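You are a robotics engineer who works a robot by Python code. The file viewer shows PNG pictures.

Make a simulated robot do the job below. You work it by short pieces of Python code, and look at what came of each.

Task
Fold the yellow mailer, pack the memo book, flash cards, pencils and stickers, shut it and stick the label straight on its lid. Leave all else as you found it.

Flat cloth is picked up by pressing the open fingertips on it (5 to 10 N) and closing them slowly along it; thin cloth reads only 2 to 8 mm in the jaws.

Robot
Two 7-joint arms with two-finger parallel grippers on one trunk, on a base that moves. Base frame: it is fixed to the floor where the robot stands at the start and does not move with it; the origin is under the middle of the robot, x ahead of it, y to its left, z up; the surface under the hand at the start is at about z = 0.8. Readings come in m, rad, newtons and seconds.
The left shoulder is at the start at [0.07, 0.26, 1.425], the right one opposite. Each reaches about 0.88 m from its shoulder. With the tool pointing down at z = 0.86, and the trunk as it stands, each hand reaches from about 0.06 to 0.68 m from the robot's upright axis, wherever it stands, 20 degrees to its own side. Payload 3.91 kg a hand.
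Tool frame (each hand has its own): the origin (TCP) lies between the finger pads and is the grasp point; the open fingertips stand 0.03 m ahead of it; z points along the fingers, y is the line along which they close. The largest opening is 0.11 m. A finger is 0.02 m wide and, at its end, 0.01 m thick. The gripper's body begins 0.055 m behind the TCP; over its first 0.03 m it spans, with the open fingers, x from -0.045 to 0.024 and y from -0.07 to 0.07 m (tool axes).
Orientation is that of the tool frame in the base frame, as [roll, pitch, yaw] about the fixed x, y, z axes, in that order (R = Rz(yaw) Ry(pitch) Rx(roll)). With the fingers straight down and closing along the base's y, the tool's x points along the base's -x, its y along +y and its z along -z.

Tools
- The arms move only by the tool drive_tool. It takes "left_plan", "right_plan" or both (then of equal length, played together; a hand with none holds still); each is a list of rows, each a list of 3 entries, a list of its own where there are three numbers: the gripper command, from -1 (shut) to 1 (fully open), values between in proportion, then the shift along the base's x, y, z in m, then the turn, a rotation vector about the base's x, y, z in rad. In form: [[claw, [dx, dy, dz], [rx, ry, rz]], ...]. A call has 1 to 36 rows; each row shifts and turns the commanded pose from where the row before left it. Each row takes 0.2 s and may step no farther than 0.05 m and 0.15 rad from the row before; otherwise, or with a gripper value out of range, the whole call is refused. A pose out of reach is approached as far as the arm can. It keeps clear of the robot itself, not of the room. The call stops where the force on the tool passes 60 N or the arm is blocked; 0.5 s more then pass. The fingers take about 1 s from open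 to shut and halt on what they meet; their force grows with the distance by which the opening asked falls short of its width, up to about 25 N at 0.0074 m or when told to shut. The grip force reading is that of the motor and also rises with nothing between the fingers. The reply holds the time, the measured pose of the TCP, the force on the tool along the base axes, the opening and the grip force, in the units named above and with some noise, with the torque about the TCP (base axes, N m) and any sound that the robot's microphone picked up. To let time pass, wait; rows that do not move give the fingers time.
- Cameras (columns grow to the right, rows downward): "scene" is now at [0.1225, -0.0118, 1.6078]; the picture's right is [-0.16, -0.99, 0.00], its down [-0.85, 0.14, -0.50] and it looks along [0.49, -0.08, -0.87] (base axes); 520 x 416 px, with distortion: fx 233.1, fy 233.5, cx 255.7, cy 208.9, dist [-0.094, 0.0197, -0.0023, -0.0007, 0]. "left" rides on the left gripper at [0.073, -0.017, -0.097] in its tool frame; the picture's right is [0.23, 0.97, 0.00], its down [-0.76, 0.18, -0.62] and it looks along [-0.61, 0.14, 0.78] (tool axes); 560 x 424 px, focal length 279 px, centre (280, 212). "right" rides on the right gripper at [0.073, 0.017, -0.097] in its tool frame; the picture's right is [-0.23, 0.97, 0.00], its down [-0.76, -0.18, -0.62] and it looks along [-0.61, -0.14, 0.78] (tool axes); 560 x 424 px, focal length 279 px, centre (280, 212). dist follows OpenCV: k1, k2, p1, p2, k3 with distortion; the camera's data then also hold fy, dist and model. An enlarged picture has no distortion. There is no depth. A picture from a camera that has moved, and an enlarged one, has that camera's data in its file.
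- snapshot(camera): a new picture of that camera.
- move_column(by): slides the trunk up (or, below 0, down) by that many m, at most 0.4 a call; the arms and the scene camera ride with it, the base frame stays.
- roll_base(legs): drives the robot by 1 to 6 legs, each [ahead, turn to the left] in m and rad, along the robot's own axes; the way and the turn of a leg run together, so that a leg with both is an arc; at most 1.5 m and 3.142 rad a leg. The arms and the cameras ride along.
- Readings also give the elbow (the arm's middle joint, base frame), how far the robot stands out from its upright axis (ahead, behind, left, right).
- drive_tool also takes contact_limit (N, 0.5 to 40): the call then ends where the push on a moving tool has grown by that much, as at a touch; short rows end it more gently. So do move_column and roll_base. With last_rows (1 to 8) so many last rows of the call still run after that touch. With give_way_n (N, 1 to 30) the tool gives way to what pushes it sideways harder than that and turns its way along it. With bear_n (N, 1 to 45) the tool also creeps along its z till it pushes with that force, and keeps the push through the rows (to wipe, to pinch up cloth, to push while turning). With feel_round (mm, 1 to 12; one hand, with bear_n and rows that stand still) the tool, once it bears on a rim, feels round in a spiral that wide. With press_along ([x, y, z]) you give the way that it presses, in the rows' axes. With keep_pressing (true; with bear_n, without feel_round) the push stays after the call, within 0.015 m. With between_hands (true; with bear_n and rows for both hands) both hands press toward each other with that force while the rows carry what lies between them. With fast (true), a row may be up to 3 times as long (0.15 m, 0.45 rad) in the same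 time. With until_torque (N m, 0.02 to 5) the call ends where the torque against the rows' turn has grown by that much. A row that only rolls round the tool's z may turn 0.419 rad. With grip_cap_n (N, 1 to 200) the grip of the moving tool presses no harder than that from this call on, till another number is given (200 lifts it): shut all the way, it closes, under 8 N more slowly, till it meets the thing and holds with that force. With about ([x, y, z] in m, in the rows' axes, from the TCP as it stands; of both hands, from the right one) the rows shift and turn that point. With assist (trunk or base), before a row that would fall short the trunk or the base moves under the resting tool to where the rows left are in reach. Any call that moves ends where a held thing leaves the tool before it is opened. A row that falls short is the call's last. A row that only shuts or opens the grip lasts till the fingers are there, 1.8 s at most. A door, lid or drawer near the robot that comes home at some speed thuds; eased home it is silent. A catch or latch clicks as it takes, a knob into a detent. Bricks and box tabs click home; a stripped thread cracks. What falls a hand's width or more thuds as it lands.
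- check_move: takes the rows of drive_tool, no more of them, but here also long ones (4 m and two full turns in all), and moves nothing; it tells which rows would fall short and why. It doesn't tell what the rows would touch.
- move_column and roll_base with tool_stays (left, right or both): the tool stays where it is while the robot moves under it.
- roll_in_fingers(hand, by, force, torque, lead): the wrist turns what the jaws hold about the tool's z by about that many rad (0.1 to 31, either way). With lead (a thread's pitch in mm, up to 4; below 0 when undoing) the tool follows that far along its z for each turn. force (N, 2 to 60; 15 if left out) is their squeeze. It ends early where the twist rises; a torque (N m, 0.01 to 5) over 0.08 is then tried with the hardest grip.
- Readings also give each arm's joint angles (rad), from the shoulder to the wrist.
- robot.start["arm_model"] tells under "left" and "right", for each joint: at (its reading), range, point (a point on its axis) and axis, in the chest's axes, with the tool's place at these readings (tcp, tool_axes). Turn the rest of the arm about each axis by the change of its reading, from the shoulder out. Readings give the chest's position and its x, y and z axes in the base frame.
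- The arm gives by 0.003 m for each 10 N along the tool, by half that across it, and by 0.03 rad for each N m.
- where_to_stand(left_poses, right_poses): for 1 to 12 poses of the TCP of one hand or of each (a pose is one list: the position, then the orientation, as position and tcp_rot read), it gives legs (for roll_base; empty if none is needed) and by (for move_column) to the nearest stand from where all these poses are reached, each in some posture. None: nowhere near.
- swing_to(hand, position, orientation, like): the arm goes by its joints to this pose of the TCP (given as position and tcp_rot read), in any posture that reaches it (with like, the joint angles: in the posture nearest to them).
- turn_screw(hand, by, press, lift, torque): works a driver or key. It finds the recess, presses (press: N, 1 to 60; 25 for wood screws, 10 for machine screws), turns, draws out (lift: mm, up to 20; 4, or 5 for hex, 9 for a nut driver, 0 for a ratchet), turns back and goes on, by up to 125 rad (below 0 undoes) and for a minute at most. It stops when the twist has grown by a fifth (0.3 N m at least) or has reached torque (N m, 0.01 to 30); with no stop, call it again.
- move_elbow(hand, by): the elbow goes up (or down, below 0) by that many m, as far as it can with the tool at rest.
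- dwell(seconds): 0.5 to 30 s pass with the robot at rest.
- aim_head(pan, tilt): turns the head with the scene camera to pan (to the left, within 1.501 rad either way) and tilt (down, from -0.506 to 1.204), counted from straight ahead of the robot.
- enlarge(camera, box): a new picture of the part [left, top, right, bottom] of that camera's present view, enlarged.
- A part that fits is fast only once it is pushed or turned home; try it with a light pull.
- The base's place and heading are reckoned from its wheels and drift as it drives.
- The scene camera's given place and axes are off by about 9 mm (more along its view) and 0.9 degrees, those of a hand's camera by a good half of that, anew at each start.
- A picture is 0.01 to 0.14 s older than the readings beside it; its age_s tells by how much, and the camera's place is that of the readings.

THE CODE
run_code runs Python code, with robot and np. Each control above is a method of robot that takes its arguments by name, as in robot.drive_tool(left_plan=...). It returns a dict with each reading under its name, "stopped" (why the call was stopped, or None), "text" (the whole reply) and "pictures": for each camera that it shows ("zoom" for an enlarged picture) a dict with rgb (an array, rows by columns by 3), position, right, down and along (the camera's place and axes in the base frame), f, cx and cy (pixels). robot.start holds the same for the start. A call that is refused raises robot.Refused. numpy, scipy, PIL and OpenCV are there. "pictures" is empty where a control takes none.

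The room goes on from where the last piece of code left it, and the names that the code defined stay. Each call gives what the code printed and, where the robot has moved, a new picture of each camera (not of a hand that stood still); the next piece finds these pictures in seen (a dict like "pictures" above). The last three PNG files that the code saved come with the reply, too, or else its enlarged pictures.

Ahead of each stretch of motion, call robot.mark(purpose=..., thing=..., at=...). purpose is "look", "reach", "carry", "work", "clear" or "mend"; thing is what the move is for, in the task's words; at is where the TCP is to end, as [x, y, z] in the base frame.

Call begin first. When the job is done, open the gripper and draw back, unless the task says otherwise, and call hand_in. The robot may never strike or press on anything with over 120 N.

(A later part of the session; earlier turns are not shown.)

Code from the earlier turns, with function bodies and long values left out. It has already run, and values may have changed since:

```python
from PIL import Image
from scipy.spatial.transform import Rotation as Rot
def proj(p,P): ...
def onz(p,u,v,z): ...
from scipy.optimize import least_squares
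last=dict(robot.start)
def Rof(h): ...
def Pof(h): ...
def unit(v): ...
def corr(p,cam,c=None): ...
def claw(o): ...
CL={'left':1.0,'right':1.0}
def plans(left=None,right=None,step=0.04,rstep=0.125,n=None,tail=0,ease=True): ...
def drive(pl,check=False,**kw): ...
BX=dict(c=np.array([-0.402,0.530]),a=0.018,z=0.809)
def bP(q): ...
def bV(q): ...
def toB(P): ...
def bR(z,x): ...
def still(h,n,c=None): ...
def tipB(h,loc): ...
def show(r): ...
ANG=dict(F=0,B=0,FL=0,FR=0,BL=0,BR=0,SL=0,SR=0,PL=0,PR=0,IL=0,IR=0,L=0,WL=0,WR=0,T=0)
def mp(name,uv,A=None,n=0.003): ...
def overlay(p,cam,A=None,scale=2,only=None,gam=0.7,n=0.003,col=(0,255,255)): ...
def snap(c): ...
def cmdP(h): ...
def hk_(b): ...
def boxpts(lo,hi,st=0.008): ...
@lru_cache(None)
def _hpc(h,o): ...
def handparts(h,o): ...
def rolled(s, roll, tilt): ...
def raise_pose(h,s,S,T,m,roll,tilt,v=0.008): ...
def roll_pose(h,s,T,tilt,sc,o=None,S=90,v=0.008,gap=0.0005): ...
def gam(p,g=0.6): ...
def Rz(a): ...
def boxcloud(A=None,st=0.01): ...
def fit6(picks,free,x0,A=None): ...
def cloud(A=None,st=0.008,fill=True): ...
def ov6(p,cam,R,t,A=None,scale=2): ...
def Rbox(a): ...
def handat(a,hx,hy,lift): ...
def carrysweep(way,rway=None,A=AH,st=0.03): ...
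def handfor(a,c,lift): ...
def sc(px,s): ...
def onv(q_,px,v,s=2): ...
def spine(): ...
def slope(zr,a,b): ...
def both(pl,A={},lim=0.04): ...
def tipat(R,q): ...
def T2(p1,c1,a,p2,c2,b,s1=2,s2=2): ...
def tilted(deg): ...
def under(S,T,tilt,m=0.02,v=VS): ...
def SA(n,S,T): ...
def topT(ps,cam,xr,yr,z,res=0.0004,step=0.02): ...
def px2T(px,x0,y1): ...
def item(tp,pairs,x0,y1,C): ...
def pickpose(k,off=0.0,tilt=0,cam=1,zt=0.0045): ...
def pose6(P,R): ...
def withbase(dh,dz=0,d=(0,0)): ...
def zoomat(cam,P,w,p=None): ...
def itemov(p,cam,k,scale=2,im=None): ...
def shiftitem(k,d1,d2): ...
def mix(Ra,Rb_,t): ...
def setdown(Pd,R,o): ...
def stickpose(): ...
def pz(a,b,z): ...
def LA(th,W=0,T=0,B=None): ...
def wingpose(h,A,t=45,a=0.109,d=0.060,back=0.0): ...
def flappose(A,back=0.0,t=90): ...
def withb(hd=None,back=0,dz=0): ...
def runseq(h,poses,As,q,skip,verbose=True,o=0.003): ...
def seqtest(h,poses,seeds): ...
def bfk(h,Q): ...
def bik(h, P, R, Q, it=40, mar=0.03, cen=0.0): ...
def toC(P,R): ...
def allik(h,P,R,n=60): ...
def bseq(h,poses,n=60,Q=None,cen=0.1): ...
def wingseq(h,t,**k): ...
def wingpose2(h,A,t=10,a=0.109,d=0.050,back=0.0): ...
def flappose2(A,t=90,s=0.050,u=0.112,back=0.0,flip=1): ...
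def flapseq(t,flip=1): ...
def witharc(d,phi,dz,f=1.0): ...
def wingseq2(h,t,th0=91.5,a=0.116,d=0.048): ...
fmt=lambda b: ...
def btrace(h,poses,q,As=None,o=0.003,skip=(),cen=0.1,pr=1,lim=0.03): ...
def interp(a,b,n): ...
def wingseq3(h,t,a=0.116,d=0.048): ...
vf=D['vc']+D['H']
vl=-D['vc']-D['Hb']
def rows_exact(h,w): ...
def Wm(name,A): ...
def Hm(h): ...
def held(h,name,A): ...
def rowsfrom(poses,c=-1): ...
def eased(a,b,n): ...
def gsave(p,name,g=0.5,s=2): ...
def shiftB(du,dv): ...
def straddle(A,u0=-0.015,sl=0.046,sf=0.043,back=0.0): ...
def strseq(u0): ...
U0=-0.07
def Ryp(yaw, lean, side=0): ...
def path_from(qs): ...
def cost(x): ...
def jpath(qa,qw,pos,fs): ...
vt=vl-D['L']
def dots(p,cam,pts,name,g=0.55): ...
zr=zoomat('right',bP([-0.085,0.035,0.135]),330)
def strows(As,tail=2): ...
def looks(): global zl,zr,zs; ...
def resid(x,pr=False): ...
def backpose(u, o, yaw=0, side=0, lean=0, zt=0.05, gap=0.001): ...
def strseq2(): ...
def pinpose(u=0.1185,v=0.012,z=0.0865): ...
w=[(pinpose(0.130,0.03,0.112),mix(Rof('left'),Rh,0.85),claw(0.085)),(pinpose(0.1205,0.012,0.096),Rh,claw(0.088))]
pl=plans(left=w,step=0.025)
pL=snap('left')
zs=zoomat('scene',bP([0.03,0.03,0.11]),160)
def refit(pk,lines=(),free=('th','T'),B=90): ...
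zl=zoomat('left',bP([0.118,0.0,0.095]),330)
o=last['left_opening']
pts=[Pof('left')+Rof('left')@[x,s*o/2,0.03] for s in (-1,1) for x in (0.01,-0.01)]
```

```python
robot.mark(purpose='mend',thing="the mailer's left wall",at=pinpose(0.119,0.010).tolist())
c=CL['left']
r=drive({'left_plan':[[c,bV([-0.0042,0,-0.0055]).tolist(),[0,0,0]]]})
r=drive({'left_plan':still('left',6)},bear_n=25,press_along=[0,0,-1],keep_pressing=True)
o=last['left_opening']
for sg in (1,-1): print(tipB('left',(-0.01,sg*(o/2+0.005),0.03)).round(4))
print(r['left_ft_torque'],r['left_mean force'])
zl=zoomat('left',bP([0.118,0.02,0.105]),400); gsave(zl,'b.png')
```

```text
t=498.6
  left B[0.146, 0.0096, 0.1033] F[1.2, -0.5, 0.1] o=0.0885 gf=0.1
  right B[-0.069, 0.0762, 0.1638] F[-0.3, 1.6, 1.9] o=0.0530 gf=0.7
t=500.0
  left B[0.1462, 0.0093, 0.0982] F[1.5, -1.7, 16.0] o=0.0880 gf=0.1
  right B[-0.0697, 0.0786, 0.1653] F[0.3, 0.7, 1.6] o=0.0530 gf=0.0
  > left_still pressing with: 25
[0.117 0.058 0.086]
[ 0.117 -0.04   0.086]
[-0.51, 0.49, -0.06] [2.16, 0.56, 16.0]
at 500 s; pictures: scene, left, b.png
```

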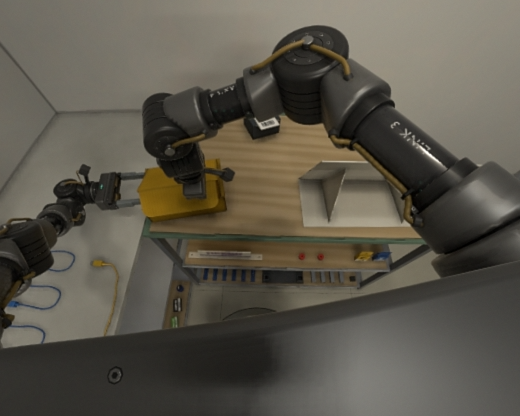

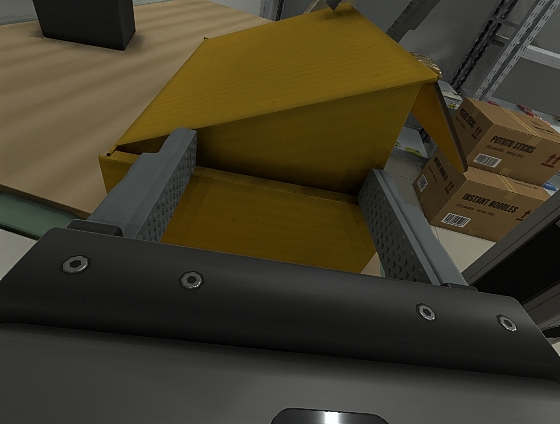

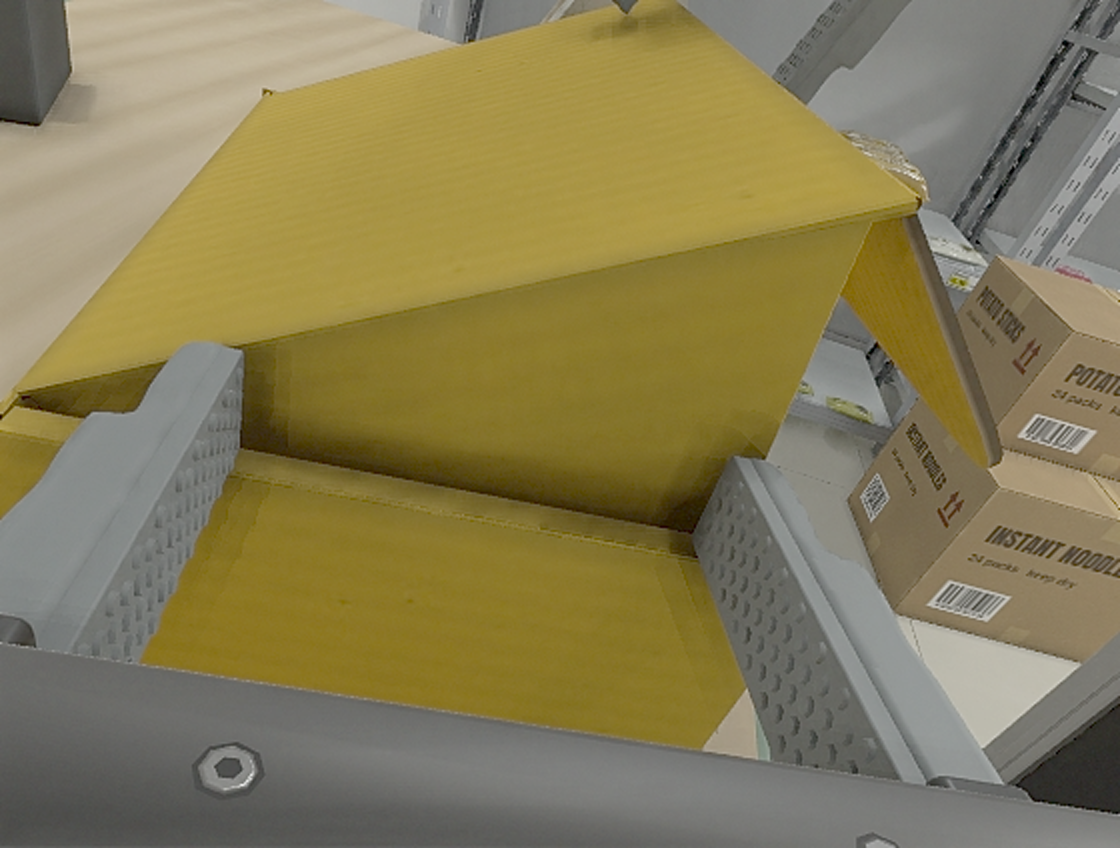

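```python
R20=bR((0,-np.sin(np.radians(20)),-np.cos(np.radians(20))),(-1,0,0)); print(np.degrees(Rot.from_matrix(R20@Rof('right').T).magnitude()))
def strad2(th,T_,sf=0.039,gap=0.0,R=None):
    R=R20 if R is None else R; A=LA(th,89,T_); F=bP(mp('T',(U0,vt-sf),A,0.00015)[0]); M=Wm('L',A); y=R[:,1]
    n0=(F-M[:3,3])@M[:3,2]; o=(n0-0.00015+gap)/(y@M[:3,2])
    return F-o/2*y-0.03*R[:,2],R,o
for a in ((26,78,0.039,0.003),(28,87,0.040,0.004),(32,92,0.039,0.005),(36,95,0.038,0.005),(35,106),(34.5,117),(29,117),(22,112)):
    P,R,o=strad2(*a); print(a,toB(P).round(4),round(o,4),mp('T',(0,vt-0.077),LA(a[0],89,a[1]),0.0015)[0].round(4))
S=[strad2(*a) for a in ((26,78,0.039,0.003),(28,87,0.040,0.004),(32,92,0.039,0.005),(36,95,0.038,0.005))]
oo=0.057; w=[(P+(o-oo)/2*R[:,1],R,claw(oo),2) for P,R,o in S]
pl=plans(right=w,ease=False,tail=2)
for row in pl['right_plan']: row[0]=claw(oo)
robot.mark(purpose='mend',thing="the mailer's front flap",at=w[-1][0].tolist())
r=drive(pl,check=True); ANG.update(LA(36,89,95)); print(toB(w[-1][0]),r['right_mean force'])
def looks():
    global zr,zl,zs
    zr=zoomat('right',bP([-0.085,0.045,0.125]),330); Image.fromarray(overlay(zr,'right',ANG,gam=0.55,n=0.0015,only=['F','L','SL','T'])).save('c.png')
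    zl=zoomat('left',bP([0.11,0.06,0.125]),300); Image.fromarray(overlay(zl,'left',ANG,gam=0.5,n=0.0015,only=['F','L','SR','T'])).save('b.png')
    zs=zoomat('scene',bP([0,0.03,0.11]),140); Image.fromarray(overlay(zs,'scene',ANG,gam=0.55,n=0.0015,only=['F','L','SL','SR','T'])).save('a.png')
looks()
```

```text
4.290246068185576
(26, 78, 0.039, 0.003) [-0.07   0.069  0.161] 0.0587 [0.    0.109 0.091]
(28, 87, 0.04, 0.004) [-0.07   0.062  0.162] 0.0609 [0.    0.099 0.091]
(32, 92, 0.039, 0.005) [-0.07   0.057  0.171] 0.0576 [0.    0.092 0.1  ]
(36, 95, 0.038, 0.005) [-0.07   0.053  0.181] 0.0535 [0.    0.087 0.109]
(35, 106) [-0.07   0.051  0.173] 0.0479 [0.    0.074 0.1  ]
(34.5, 117) [-0.07   0.045  0.169] 0.0451 [0.    0.06  0.096]
(29, 117) [-0.07   0.048  0.157] 0.0486 [0.    0.06  0.082]
(22, 112) [-0.07   0.051  0.141] 0.0568 [0.    0.066 0.065]
t=502.1
  left B[0.1463, 0.0094, 0.0982] F[1.5, -1.5, 24.6] o=0.0880 gf=0.0
  right B[-0.0694, 0.0524, 0.1823] F[1.1, 3.3, 1.5] o=0.0574 gf=1.8
  > left_still pressing with: 25
[-0.07   0.052  0.181] [-2.44, 2.42, 1.53]
at 502 s; pictures: scene, right, c.png, b.png, a.png
```

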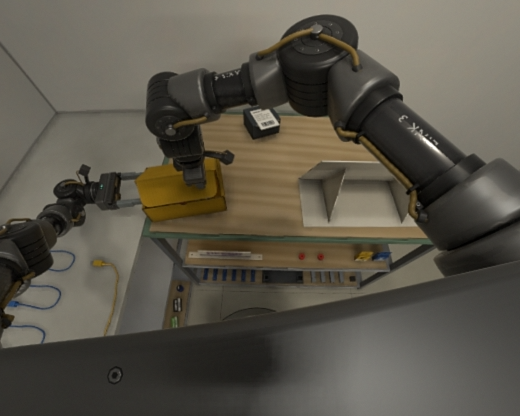

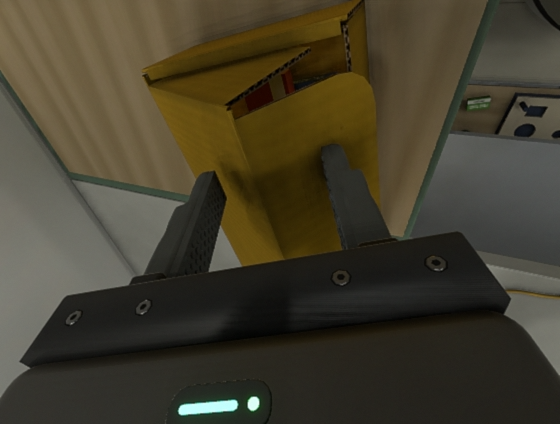

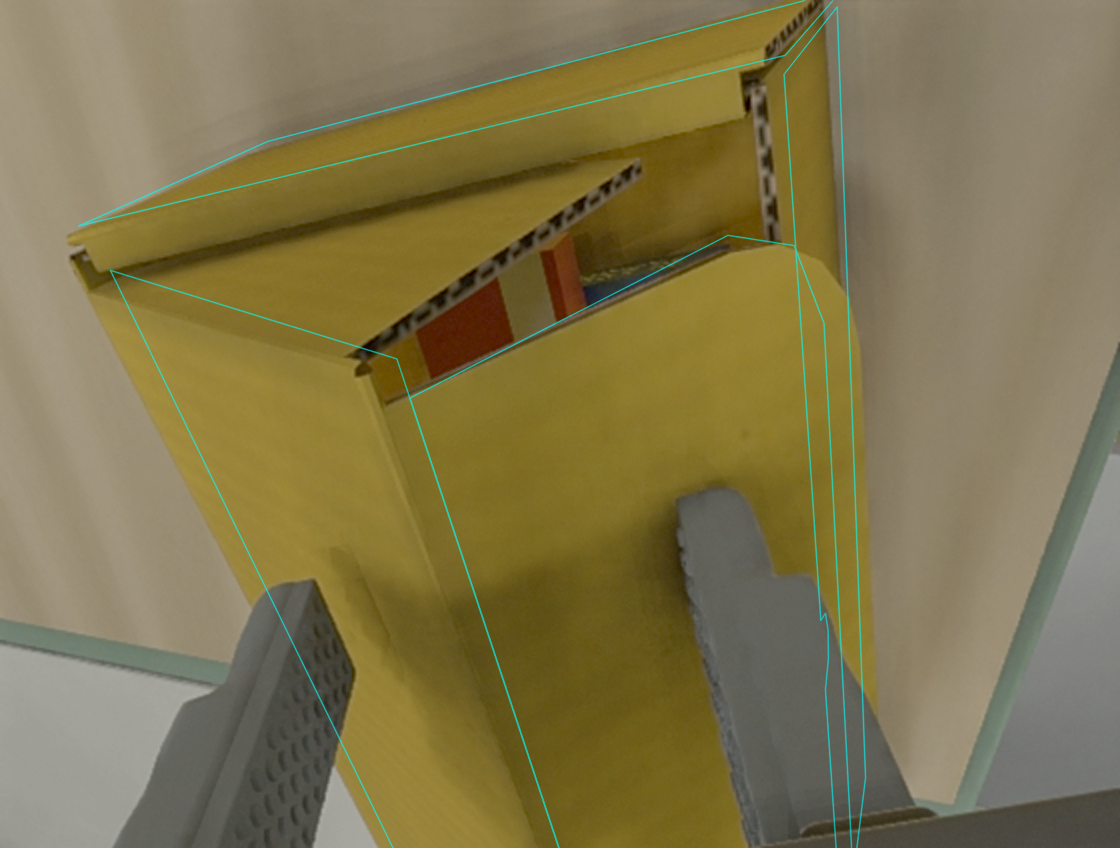

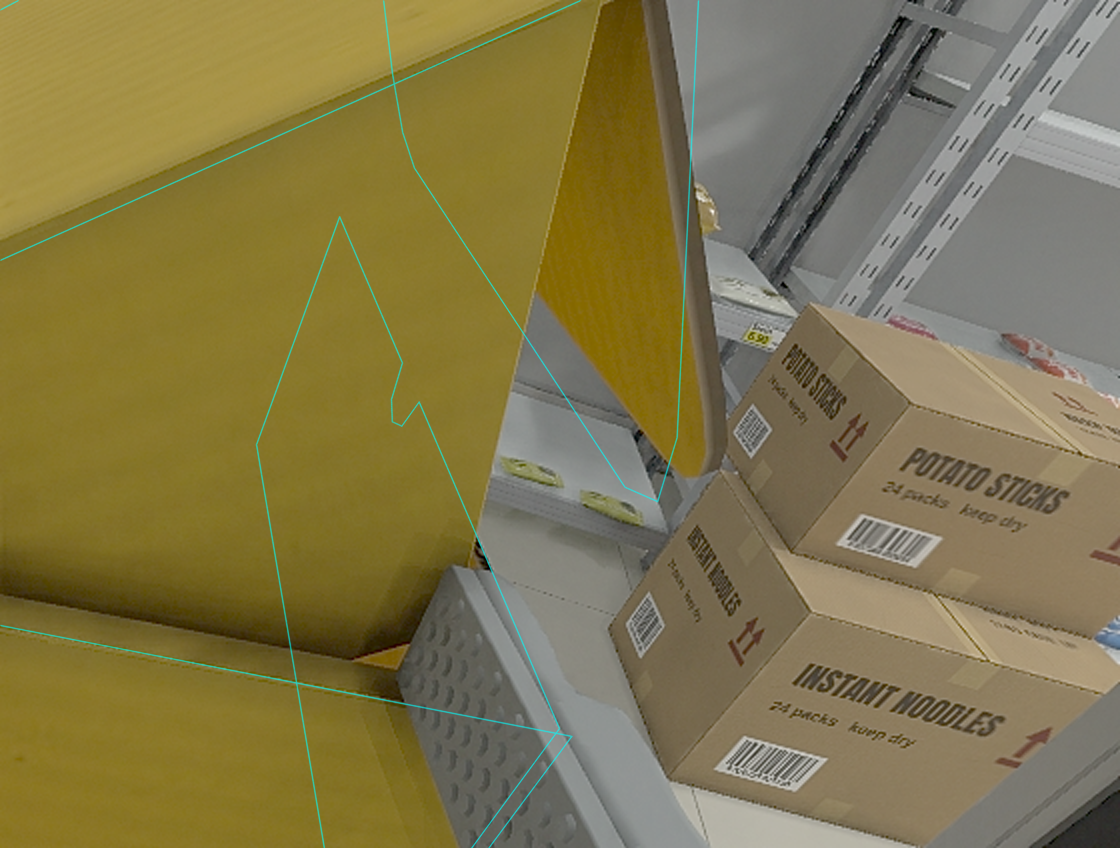

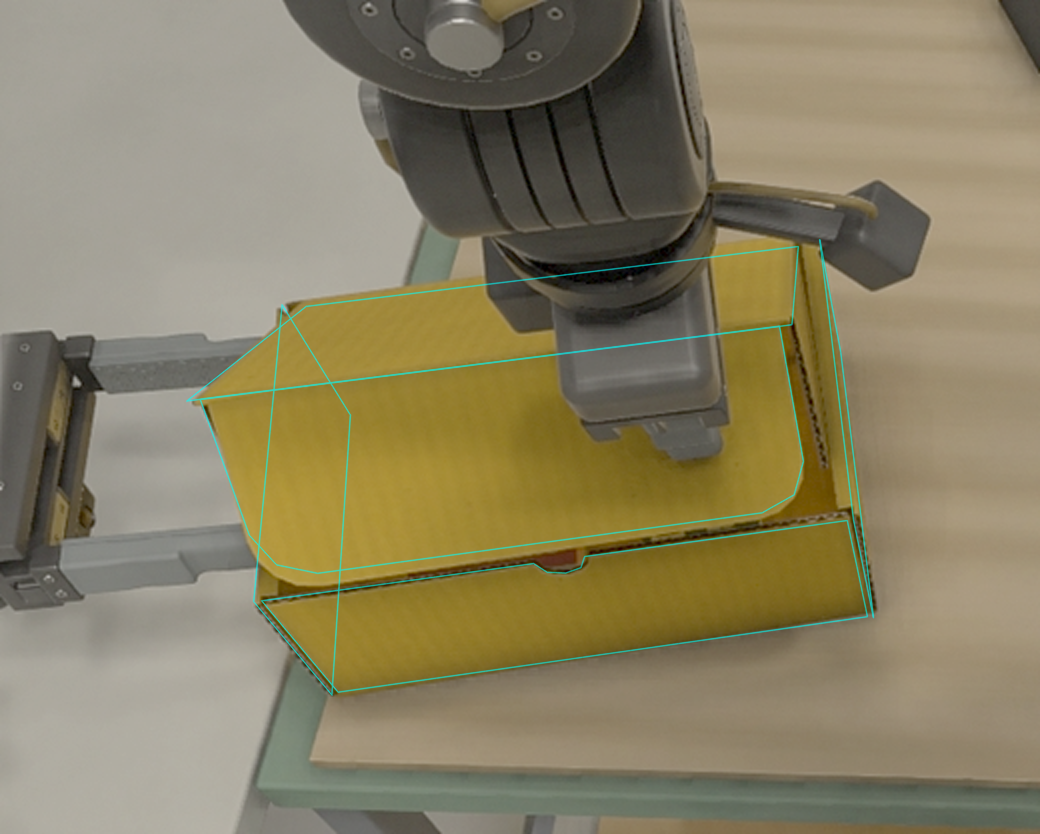

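```python
def fingers():
    o=last['right_opening']
    for sg in (1,-1):
        t=Pof('right')+Rof('right')@[0,sg*o/2,0.03]; print(toB(t).round(4),[(n_,((np.linalg.inv(Wm(n_,ANG))@np.r_[t,1])[:3]-[0,vt,0]).round(4)) for n_ in ('L','T')])
    print('flap tip',mp('T',(0,vt-0.077),ANG,0.0015).round(4))
refit([(zr,'right','F',(-0.1205,vf),(752,82)),(zr,'right','L',(-0.1135,vt),(364,372)),(zr,'right','T',(-0.108,vt-0.002),(385,404)),(zr,'right','B',(-0.1205,vl),(76,258)),
       (zs,'scene','L',(0.1135,vt),(191,402)),(zs,'scene','F',(0.1205,vf),(260,603)),(zs,'scene','F',(-0.1205,vf),(851,513)),(zs,'scene','SR',(0.2068,-0.08),(280,310)),(zs,'scene','SR',(0.1232,0.08),(331,695))],
      [(zl,'left','T',[(0.108,vt-0.0),(0.108,vt-0.02)],(657,20)),(zl,'left','T',[(0.108,vt-0.04),(0.108,vt-0.057)],(706,300)),(zr,'right','T',[(-0.108,vt-0.04),(-0.108,vt-0.06)],(700,258)),(zs,'scene','T',[(0.08,vt-0.077),(0,vt-0.077)],(400,578))],B=88)
fingers()
```

```text
[-2.5   1.76  2.11 86.64 34.14 81.67]
[ 0.6  0.4 -0.1 -2.   1.  -1.5 -1.1  0.5 -0.8  0.2 -0.  -0.3 -1.4 -0.4 -1.6 -0.9 -0.2  0.1  0.9  0.7 -0.   2.1 -0.7 -0.  -0.1]
[-0.07   0.073  0.144] [('L', array([-0.07 , -0.008,  0.039])), ('T', array([-0.07 , -0.039, -0.001]))]
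[-0.071  0.019  0.164] [('L', array([-0.071,  0.026, -0.007])), ('T', array([-0.071,  0.012,  0.026]))]
flap tip [[0.    0.097 0.114]]
at 502 s; pictures: none, as the robot has not moved
```

```python
S=[strad2(*a) for a in ((34.5,92,0.039,0.004),(34.5,102,0.039,0.002),(34.5,111,0.039,0.001),(34,120,0.039,0.0))]
for P,R,o in S: print(toB(P).round(4),round(o,4))
os_=[0.0535,0.0500,0.0465,0.0465]
P=cmdP('right'); rows=[]
for (Pn,R,o),oo in zip(S,os_):
    Pn=Pn+(o-oo)/2*R[:,1]; rows.append([claw(oo),(Pn-P).tolist(),[0,0,0]]); P=Pn
rows+=[[rows[-1][0],[0,0,0],[0,0,0]]]*2
robot.mark(purpose='work',thing="the mailer's front flap",at=P.tolist())
r=drive({'right_plan':rows},check=True); ANG.update(LA(34,89,120)); print(toB(P),r['right_mean force'])
looks()
```

```text
[-0.07   0.057  0.177] 0.0545
[-0.07   0.052  0.173] 0.0513
[-0.07   0.048  0.171] 0.0482
[-0.07   0.044  0.168] 0.0443
t=503.7 STOP: stopped in row 6 (right hand): the held thing left the tool; the commanded pose is now the measured one
  left B[0.1443, 0.0085, 0.0982] F[0.9, -1.7, 23.8] o=0.0880 gf=0.0
  right B[-0.071, 0.0463, 0.1691] F[0.6, 4.8, 2.1] o=0.0472 gf=1.6
  > left_still pressing with: 25
[-0.07   0.043  0.168] [-4.1, 2.54, 2.1]
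at 504 s; pictures: scene, right, c.png, b.png, a.png
```

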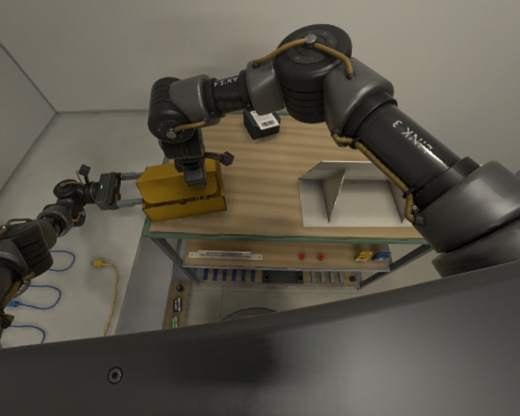

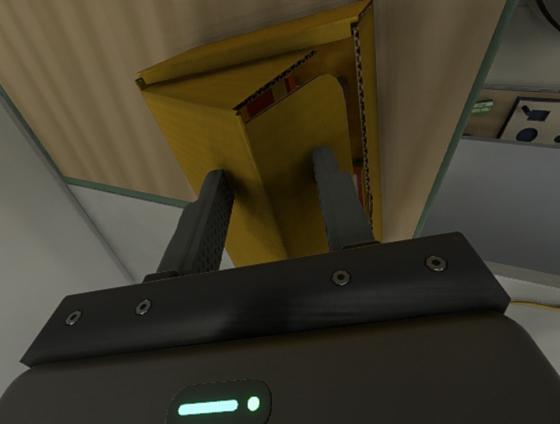

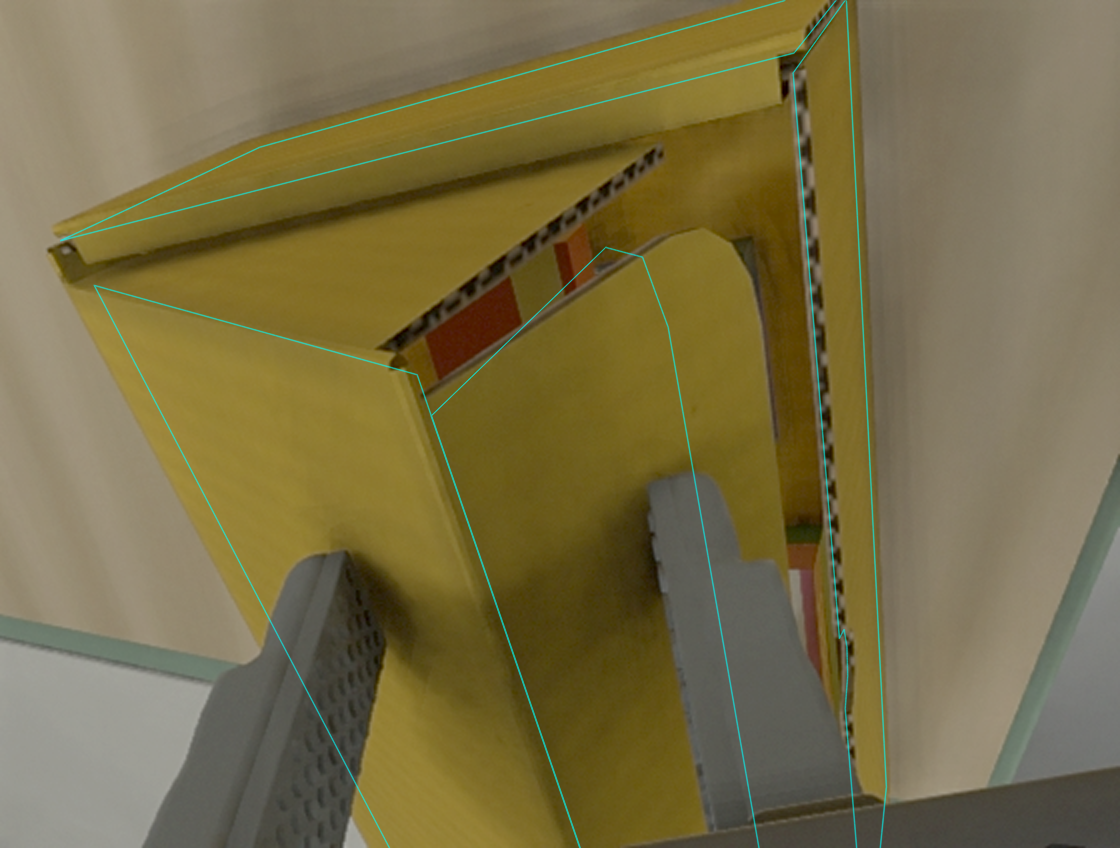

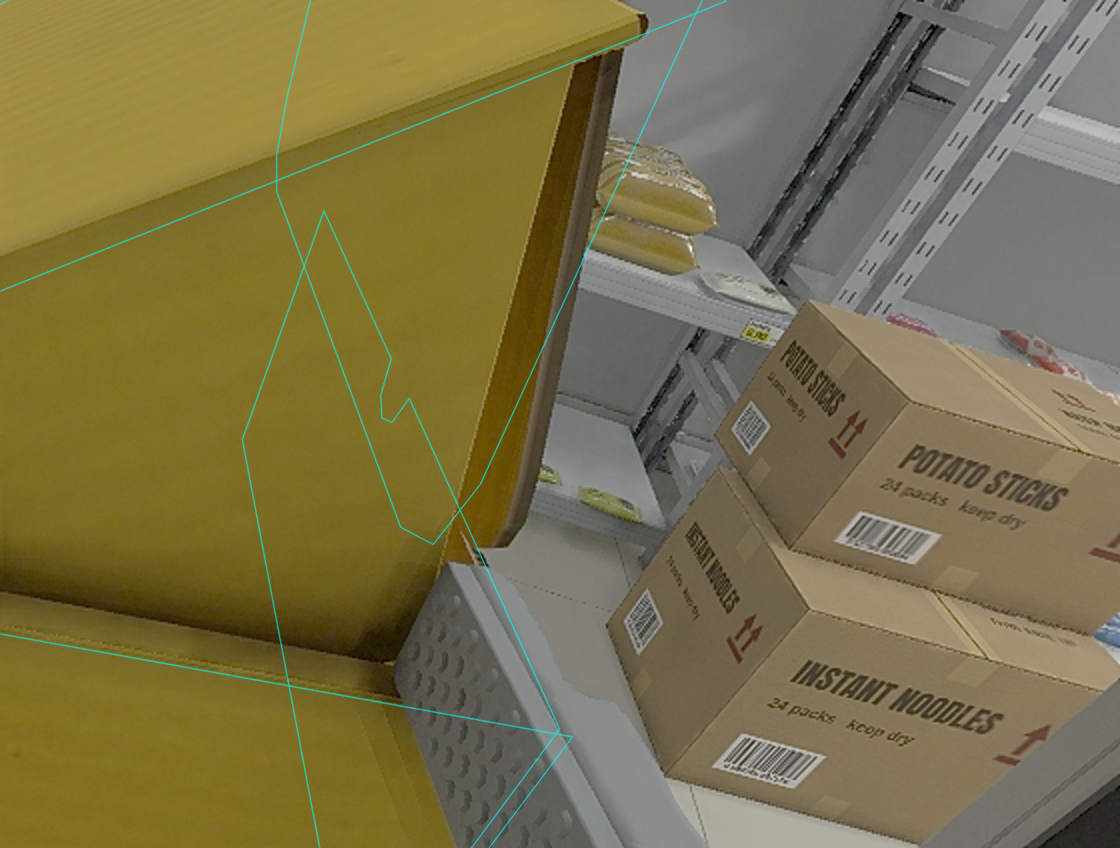

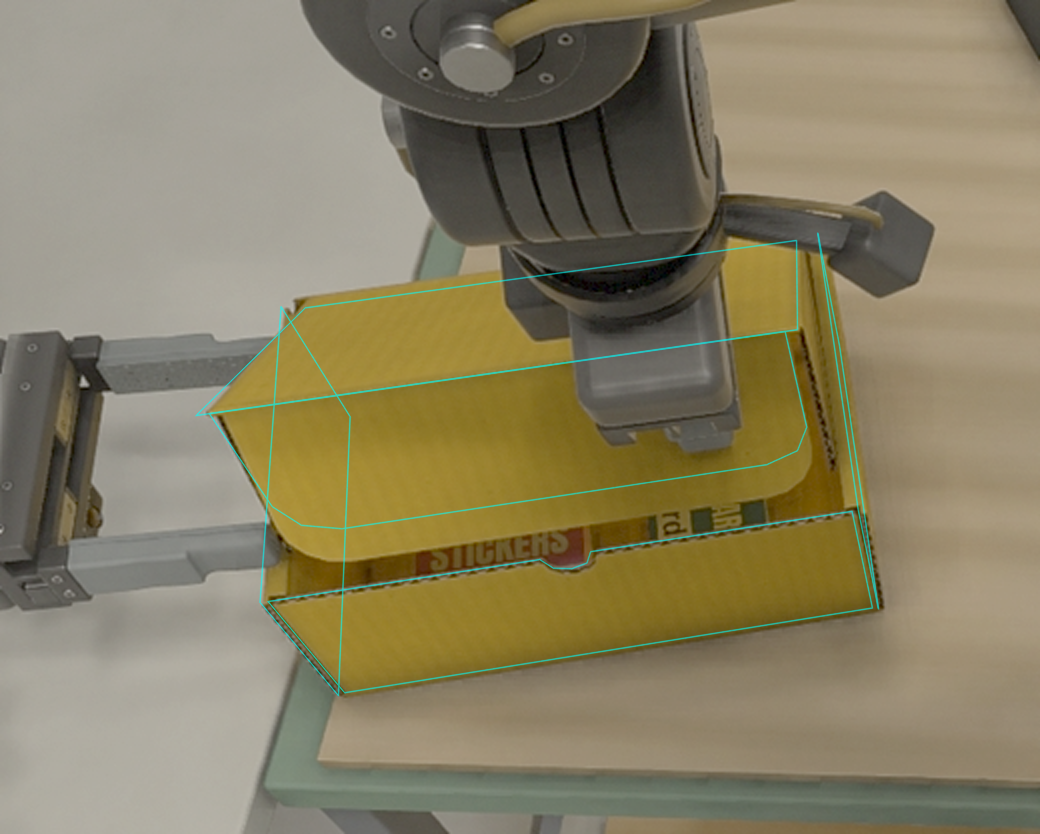

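```python
refit([(zr,'right','F',(-0.1205,vf),(795,65)),(zr,'right','L',(-0.1135,vt),(397,363)),(zr,'right','T',(-0.108,vt-0.002),(422,396)),(zr,'right','B',(-0.1205,vl),(55,248)),
       (zl,'left','L',(0.1135,vt),(644,22)),(zl,'left','T',(0.108,vt-0.002),(612,53)),
       (zs,'scene','L',(0.1135,vt),(208,412)),(zs,'scene','F',(0.1205,vf),(266,604)),(zs,'scene','F',(-0.1205,vf),(858,511)),(zs,'scene','SR',(0.1232,0.08),(341,695))],
      [(zl,'left','T',[(0.108,vt-0.04),(0.108,vt-0.057)],(535,440)),(zr,'right','T',[(-0.108,vt-0.04),(-0.108,vt-0.06)],(640,252)),(zs,'scene','T',[(0.08,vt-0.077),(0,vt-0.077)],(450,547)),(zs,'scene','T',[(-0.08,vt-0.077),(0,vt-0.077)],(720,506)),(zr,'right','T',[(-0.085,vt-0.077),(-0.05,vt-0.077)],(776,440)),(zr,'right','F',[(-0.09,vf),(-0.05,vf)],(826,440))],B=84)
fingers(); print(ANG['B'],last['right_joint angles'])
Image.fromarray(overlay(zr,'right',ANG,gam=0.55,n=0.0015,only=['F','L','SL','T'])).save('c.png')
Image.fromarray(overlay(zs,'scene',ANG,gam=0.55,n=0.0015,only=['F','L','SL','SR','T'])).save('a.png')
```

```text
[  0.97  -0.01  -0.78  84.64  32.13 101.5 ]
[ 0.7  0.5 -0.2 -1.3  0.1 -0.7 -1.2 -0.1 -0.3  1.6  0.6 -0.4 -1.1 -0.5  0.5 -1.  -1.1  0.4 -0.5 -0.3  2.  -0.1  1.5 -0.9  0.1  0.   0.3 -0.  -0.2]
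[-0.07   0.058  0.133] [('L', array([-0.07 ,  0.007,  0.037])), ('T', array([-0.07 , -0.036,  0.001]))]
[-0.071  0.013  0.149] [('L', array([-0.071,  0.036, -0.001])), ('T', array([-0.071, -0.005,  0.037]))]
flap tip [[0.    0.072 0.094]]
84.63949497303288 [1.616, -0.251, -1.908, 1.271, -1.234, -0.197, 1.52]
at 504 s; pictures: c.png, a.png
```

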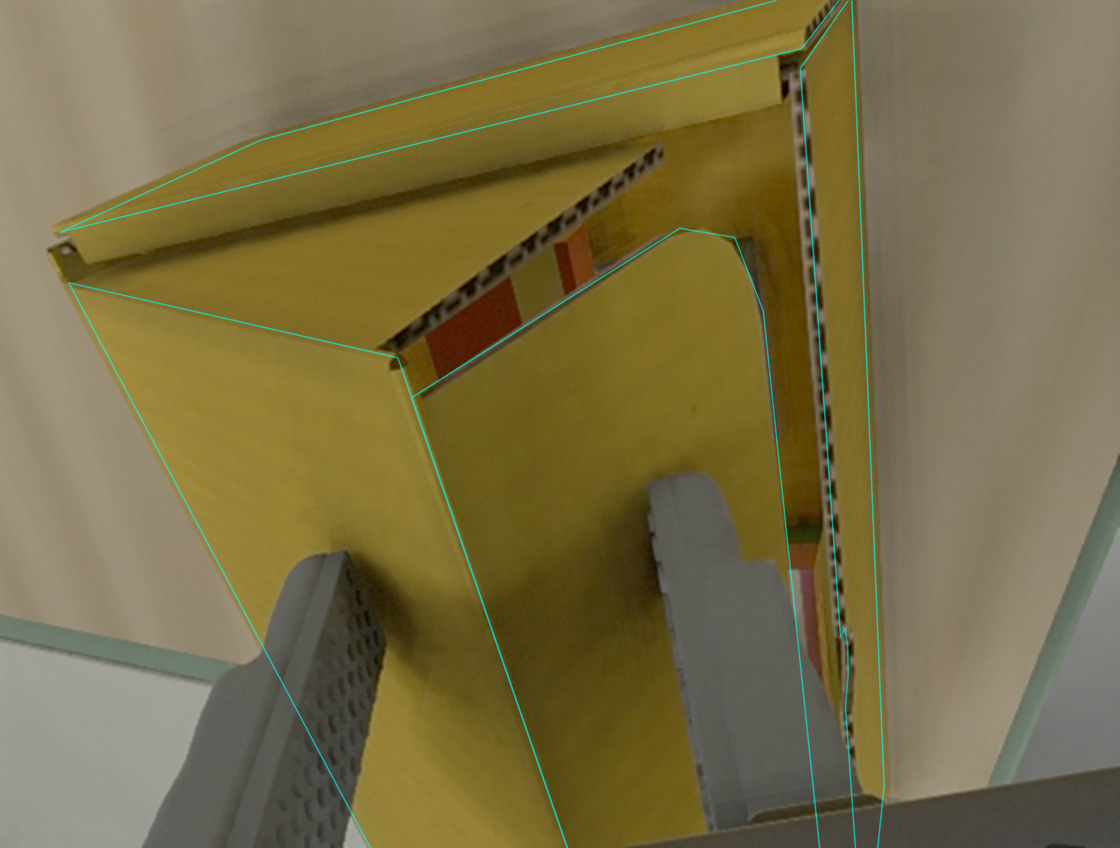

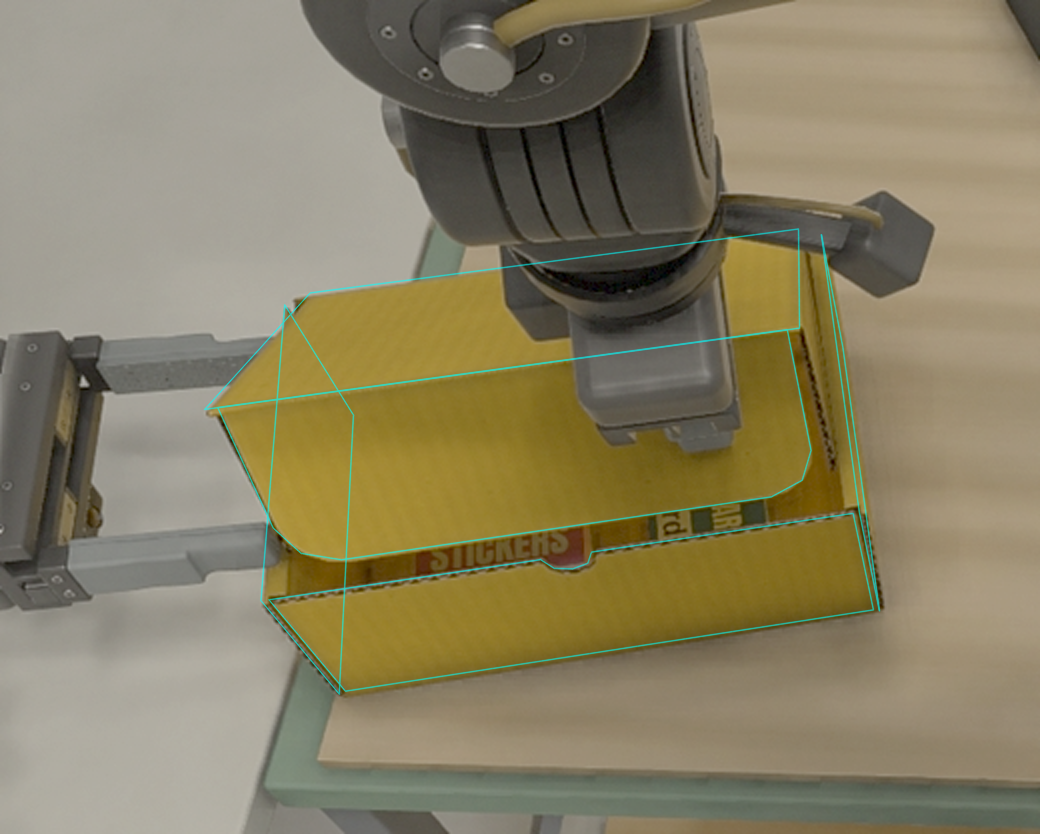

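```python
c=CL['right']; z3=[0,0,0]
steps=[(-0.0005,-0.003),(-0.0005,-0.005),(0.0,-0.005),(0.002,-0.005),(0.002,-0.005),(0.002,-0.004)]
rows=[[c,bV([0,a,b]).tolist(),z3] for a,b in steps]
robot.mark(purpose='work',thing="the mailer's lid",at=(Pof('right')+bV([0,0.005,-0.027])).tolist())
r=drive({'right_plan':rows},check=True,contact_limit=9); ANG['B']=87; ANG.update(LA(21,89,106)); fingers()
looks()
```

```text
t=505.3
  left B[0.1452, 0.0095, 0.0982] F[0.5, -1.8, 25.2] o=0.0880 gf=0.1
  right B[-0.0701, 0.0519, 0.1436] F[-1.0, 3.4, 4.1] o=0.0474 gf=4.7
  > left_still pressing with: 25
[-0.07   0.064  0.107] [('L', array([-0.07 ,  0.014,  0.031])), ('T', array([-0.07 , -0.032,  0.007]))]
[-0.07   0.019  0.123] [('L', array([-0.07,  0.05, -0.  ])), ('T', array([-0.07 , -0.012,  0.05 ]))]
flap tip [[0.    0.073 0.063]]
at 505 s; pictures: scene, right, c.png, b.png, a.png
```

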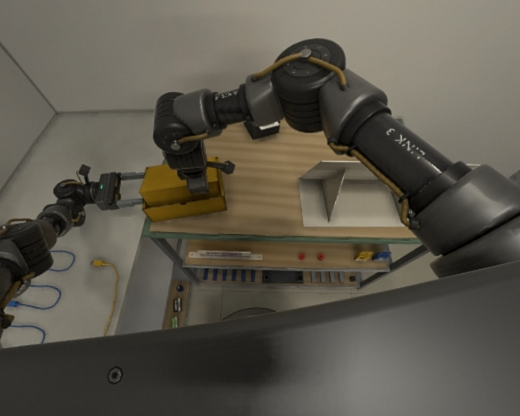

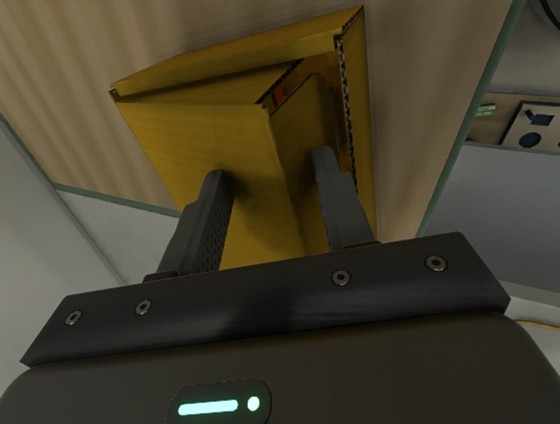

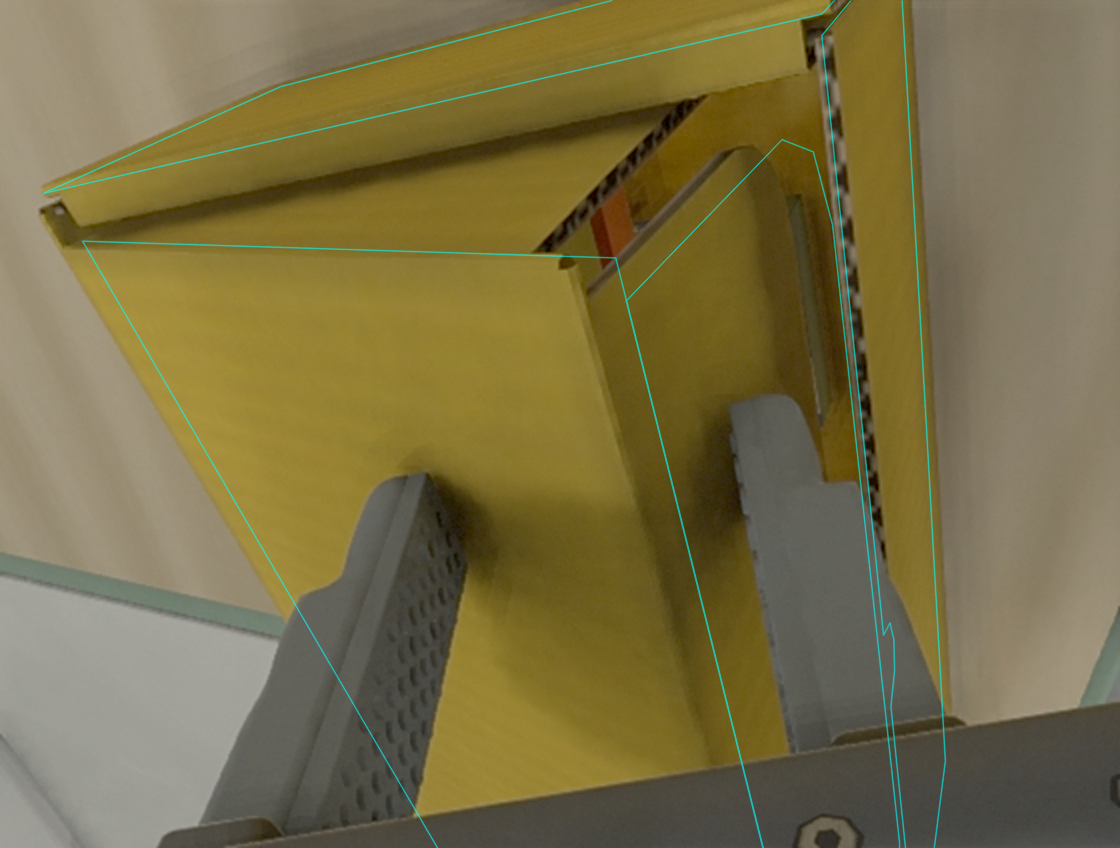

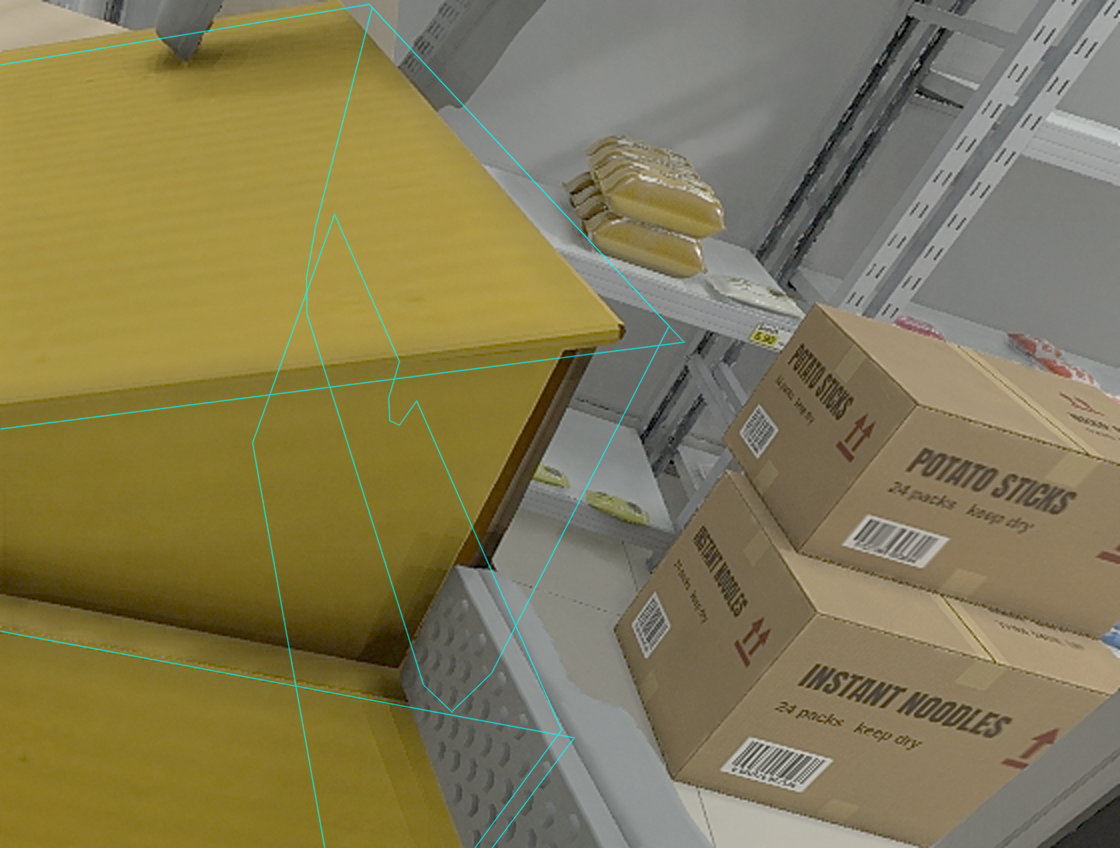

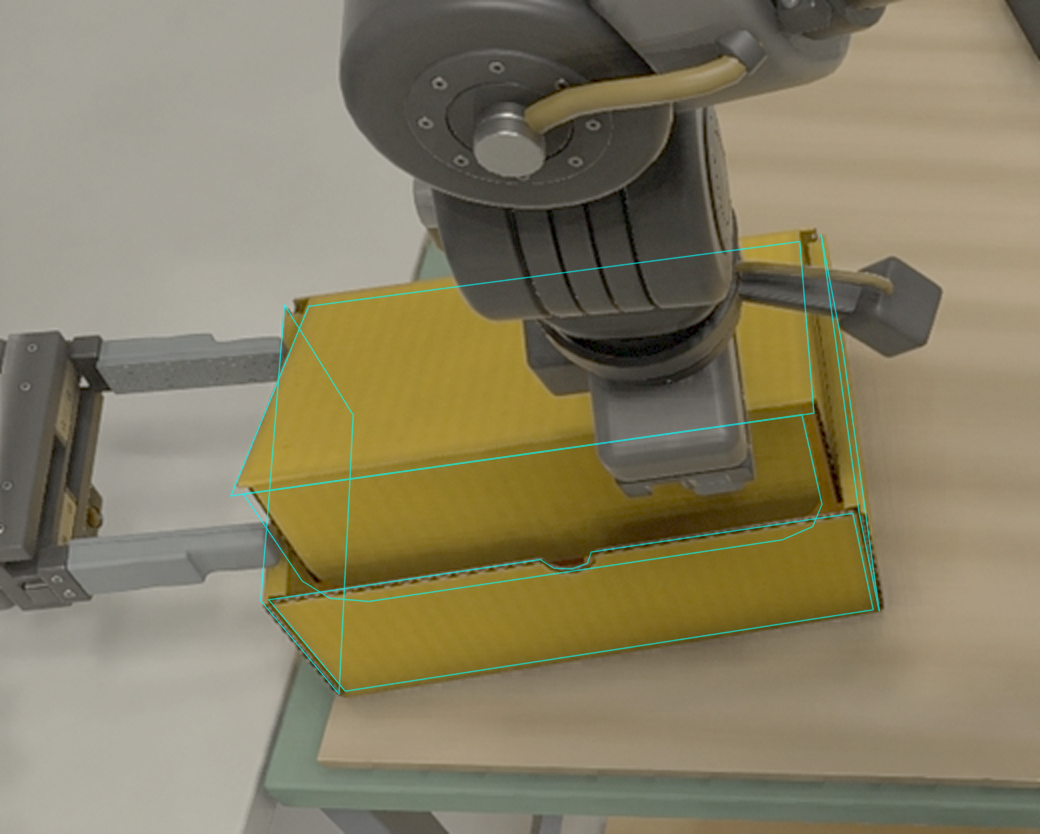

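```python
R=Rof('right'); y=R[:,1]; o0=last['right_opening']; o1=0.078; P=cmdP('right'); rows=[]
for f in (1/3,2/3,1.0):
    rows.append([claw(o0+(o1-o0)*f),((o1-o0)/6*y).tolist(),z3])
rows+=[[claw(o1),z3,z3]]*2
tip=toB(Pof('right')+R@[0,-o0/2,0.03]); print(tip)
a=np.hypot(tip[1]+0.086,tip[2]-0.084); th=np.arctan2(tip[2]-0.0855,tip[1]+0.086); prev=tip
for f in eased(0,1,7)[1:]:
    t=np.array([tip[0],-0.086+0.008*f+a*np.cos(th*(1-f)),0.0855+a*np.sin(th*(1-f))-0.0015*f]); rows.append([claw(o1),bV(t-prev).tolist(),z3]); prev=t
print(prev)
Pe=P+np.sum([r_[1] for r_ in rows],0)
robot.mark(purpose='work',thing="the mailer's lid",at=Pe.tolist())
r=drive({'right_plan':rows},check=True,contact_limit=14); ANG['B']=89; ANG.update(LA(0,90,90)); fingers()
zr=zoomat('right',bP([-0.085,0.01,0.085]),400); gsave(zr,'c.png',0.6)
zl=zoomat('left',bP([0.09,0.0,0.085]),420); gsave(zl,'b.png',0.55)
zs=zoomat('scene',bP([0,0.02,0.07]),140); Image.fromarray(overlay(zs,'scene',ANG,gam=0.55,n=0.0015,only=['F','L','SL','SR'])).save('a.png')
```

```text
[-0.07   0.019  0.124]
[-0.07   0.035  0.084]
t=508.6
  left B[0.1449, 0.0095, 0.0983] F[0.9, 0.3, 25.6] o=0.0880 gf=0.1
  right B[-0.0676, 0.0794, 0.098] F[0.7, -0.6, 1.8] o=0.0781 gf=0.7
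  > left_still pressing with: 25
[-0.067  0.106  0.056] [('L', array([-0.067, -0.029,  0.029])), ('T', array([-0.067, -0.028, -0.027]))]
[-0.069  0.032  0.083] [('L', array([-0.069,  0.045,  0.002])), ('T', array([-0.069, -0.001,  0.046]))]
flap tip [[0.    0.077 0.007]]
at 509 s; pictures: scene, right, c.png, b.png, a.png
```

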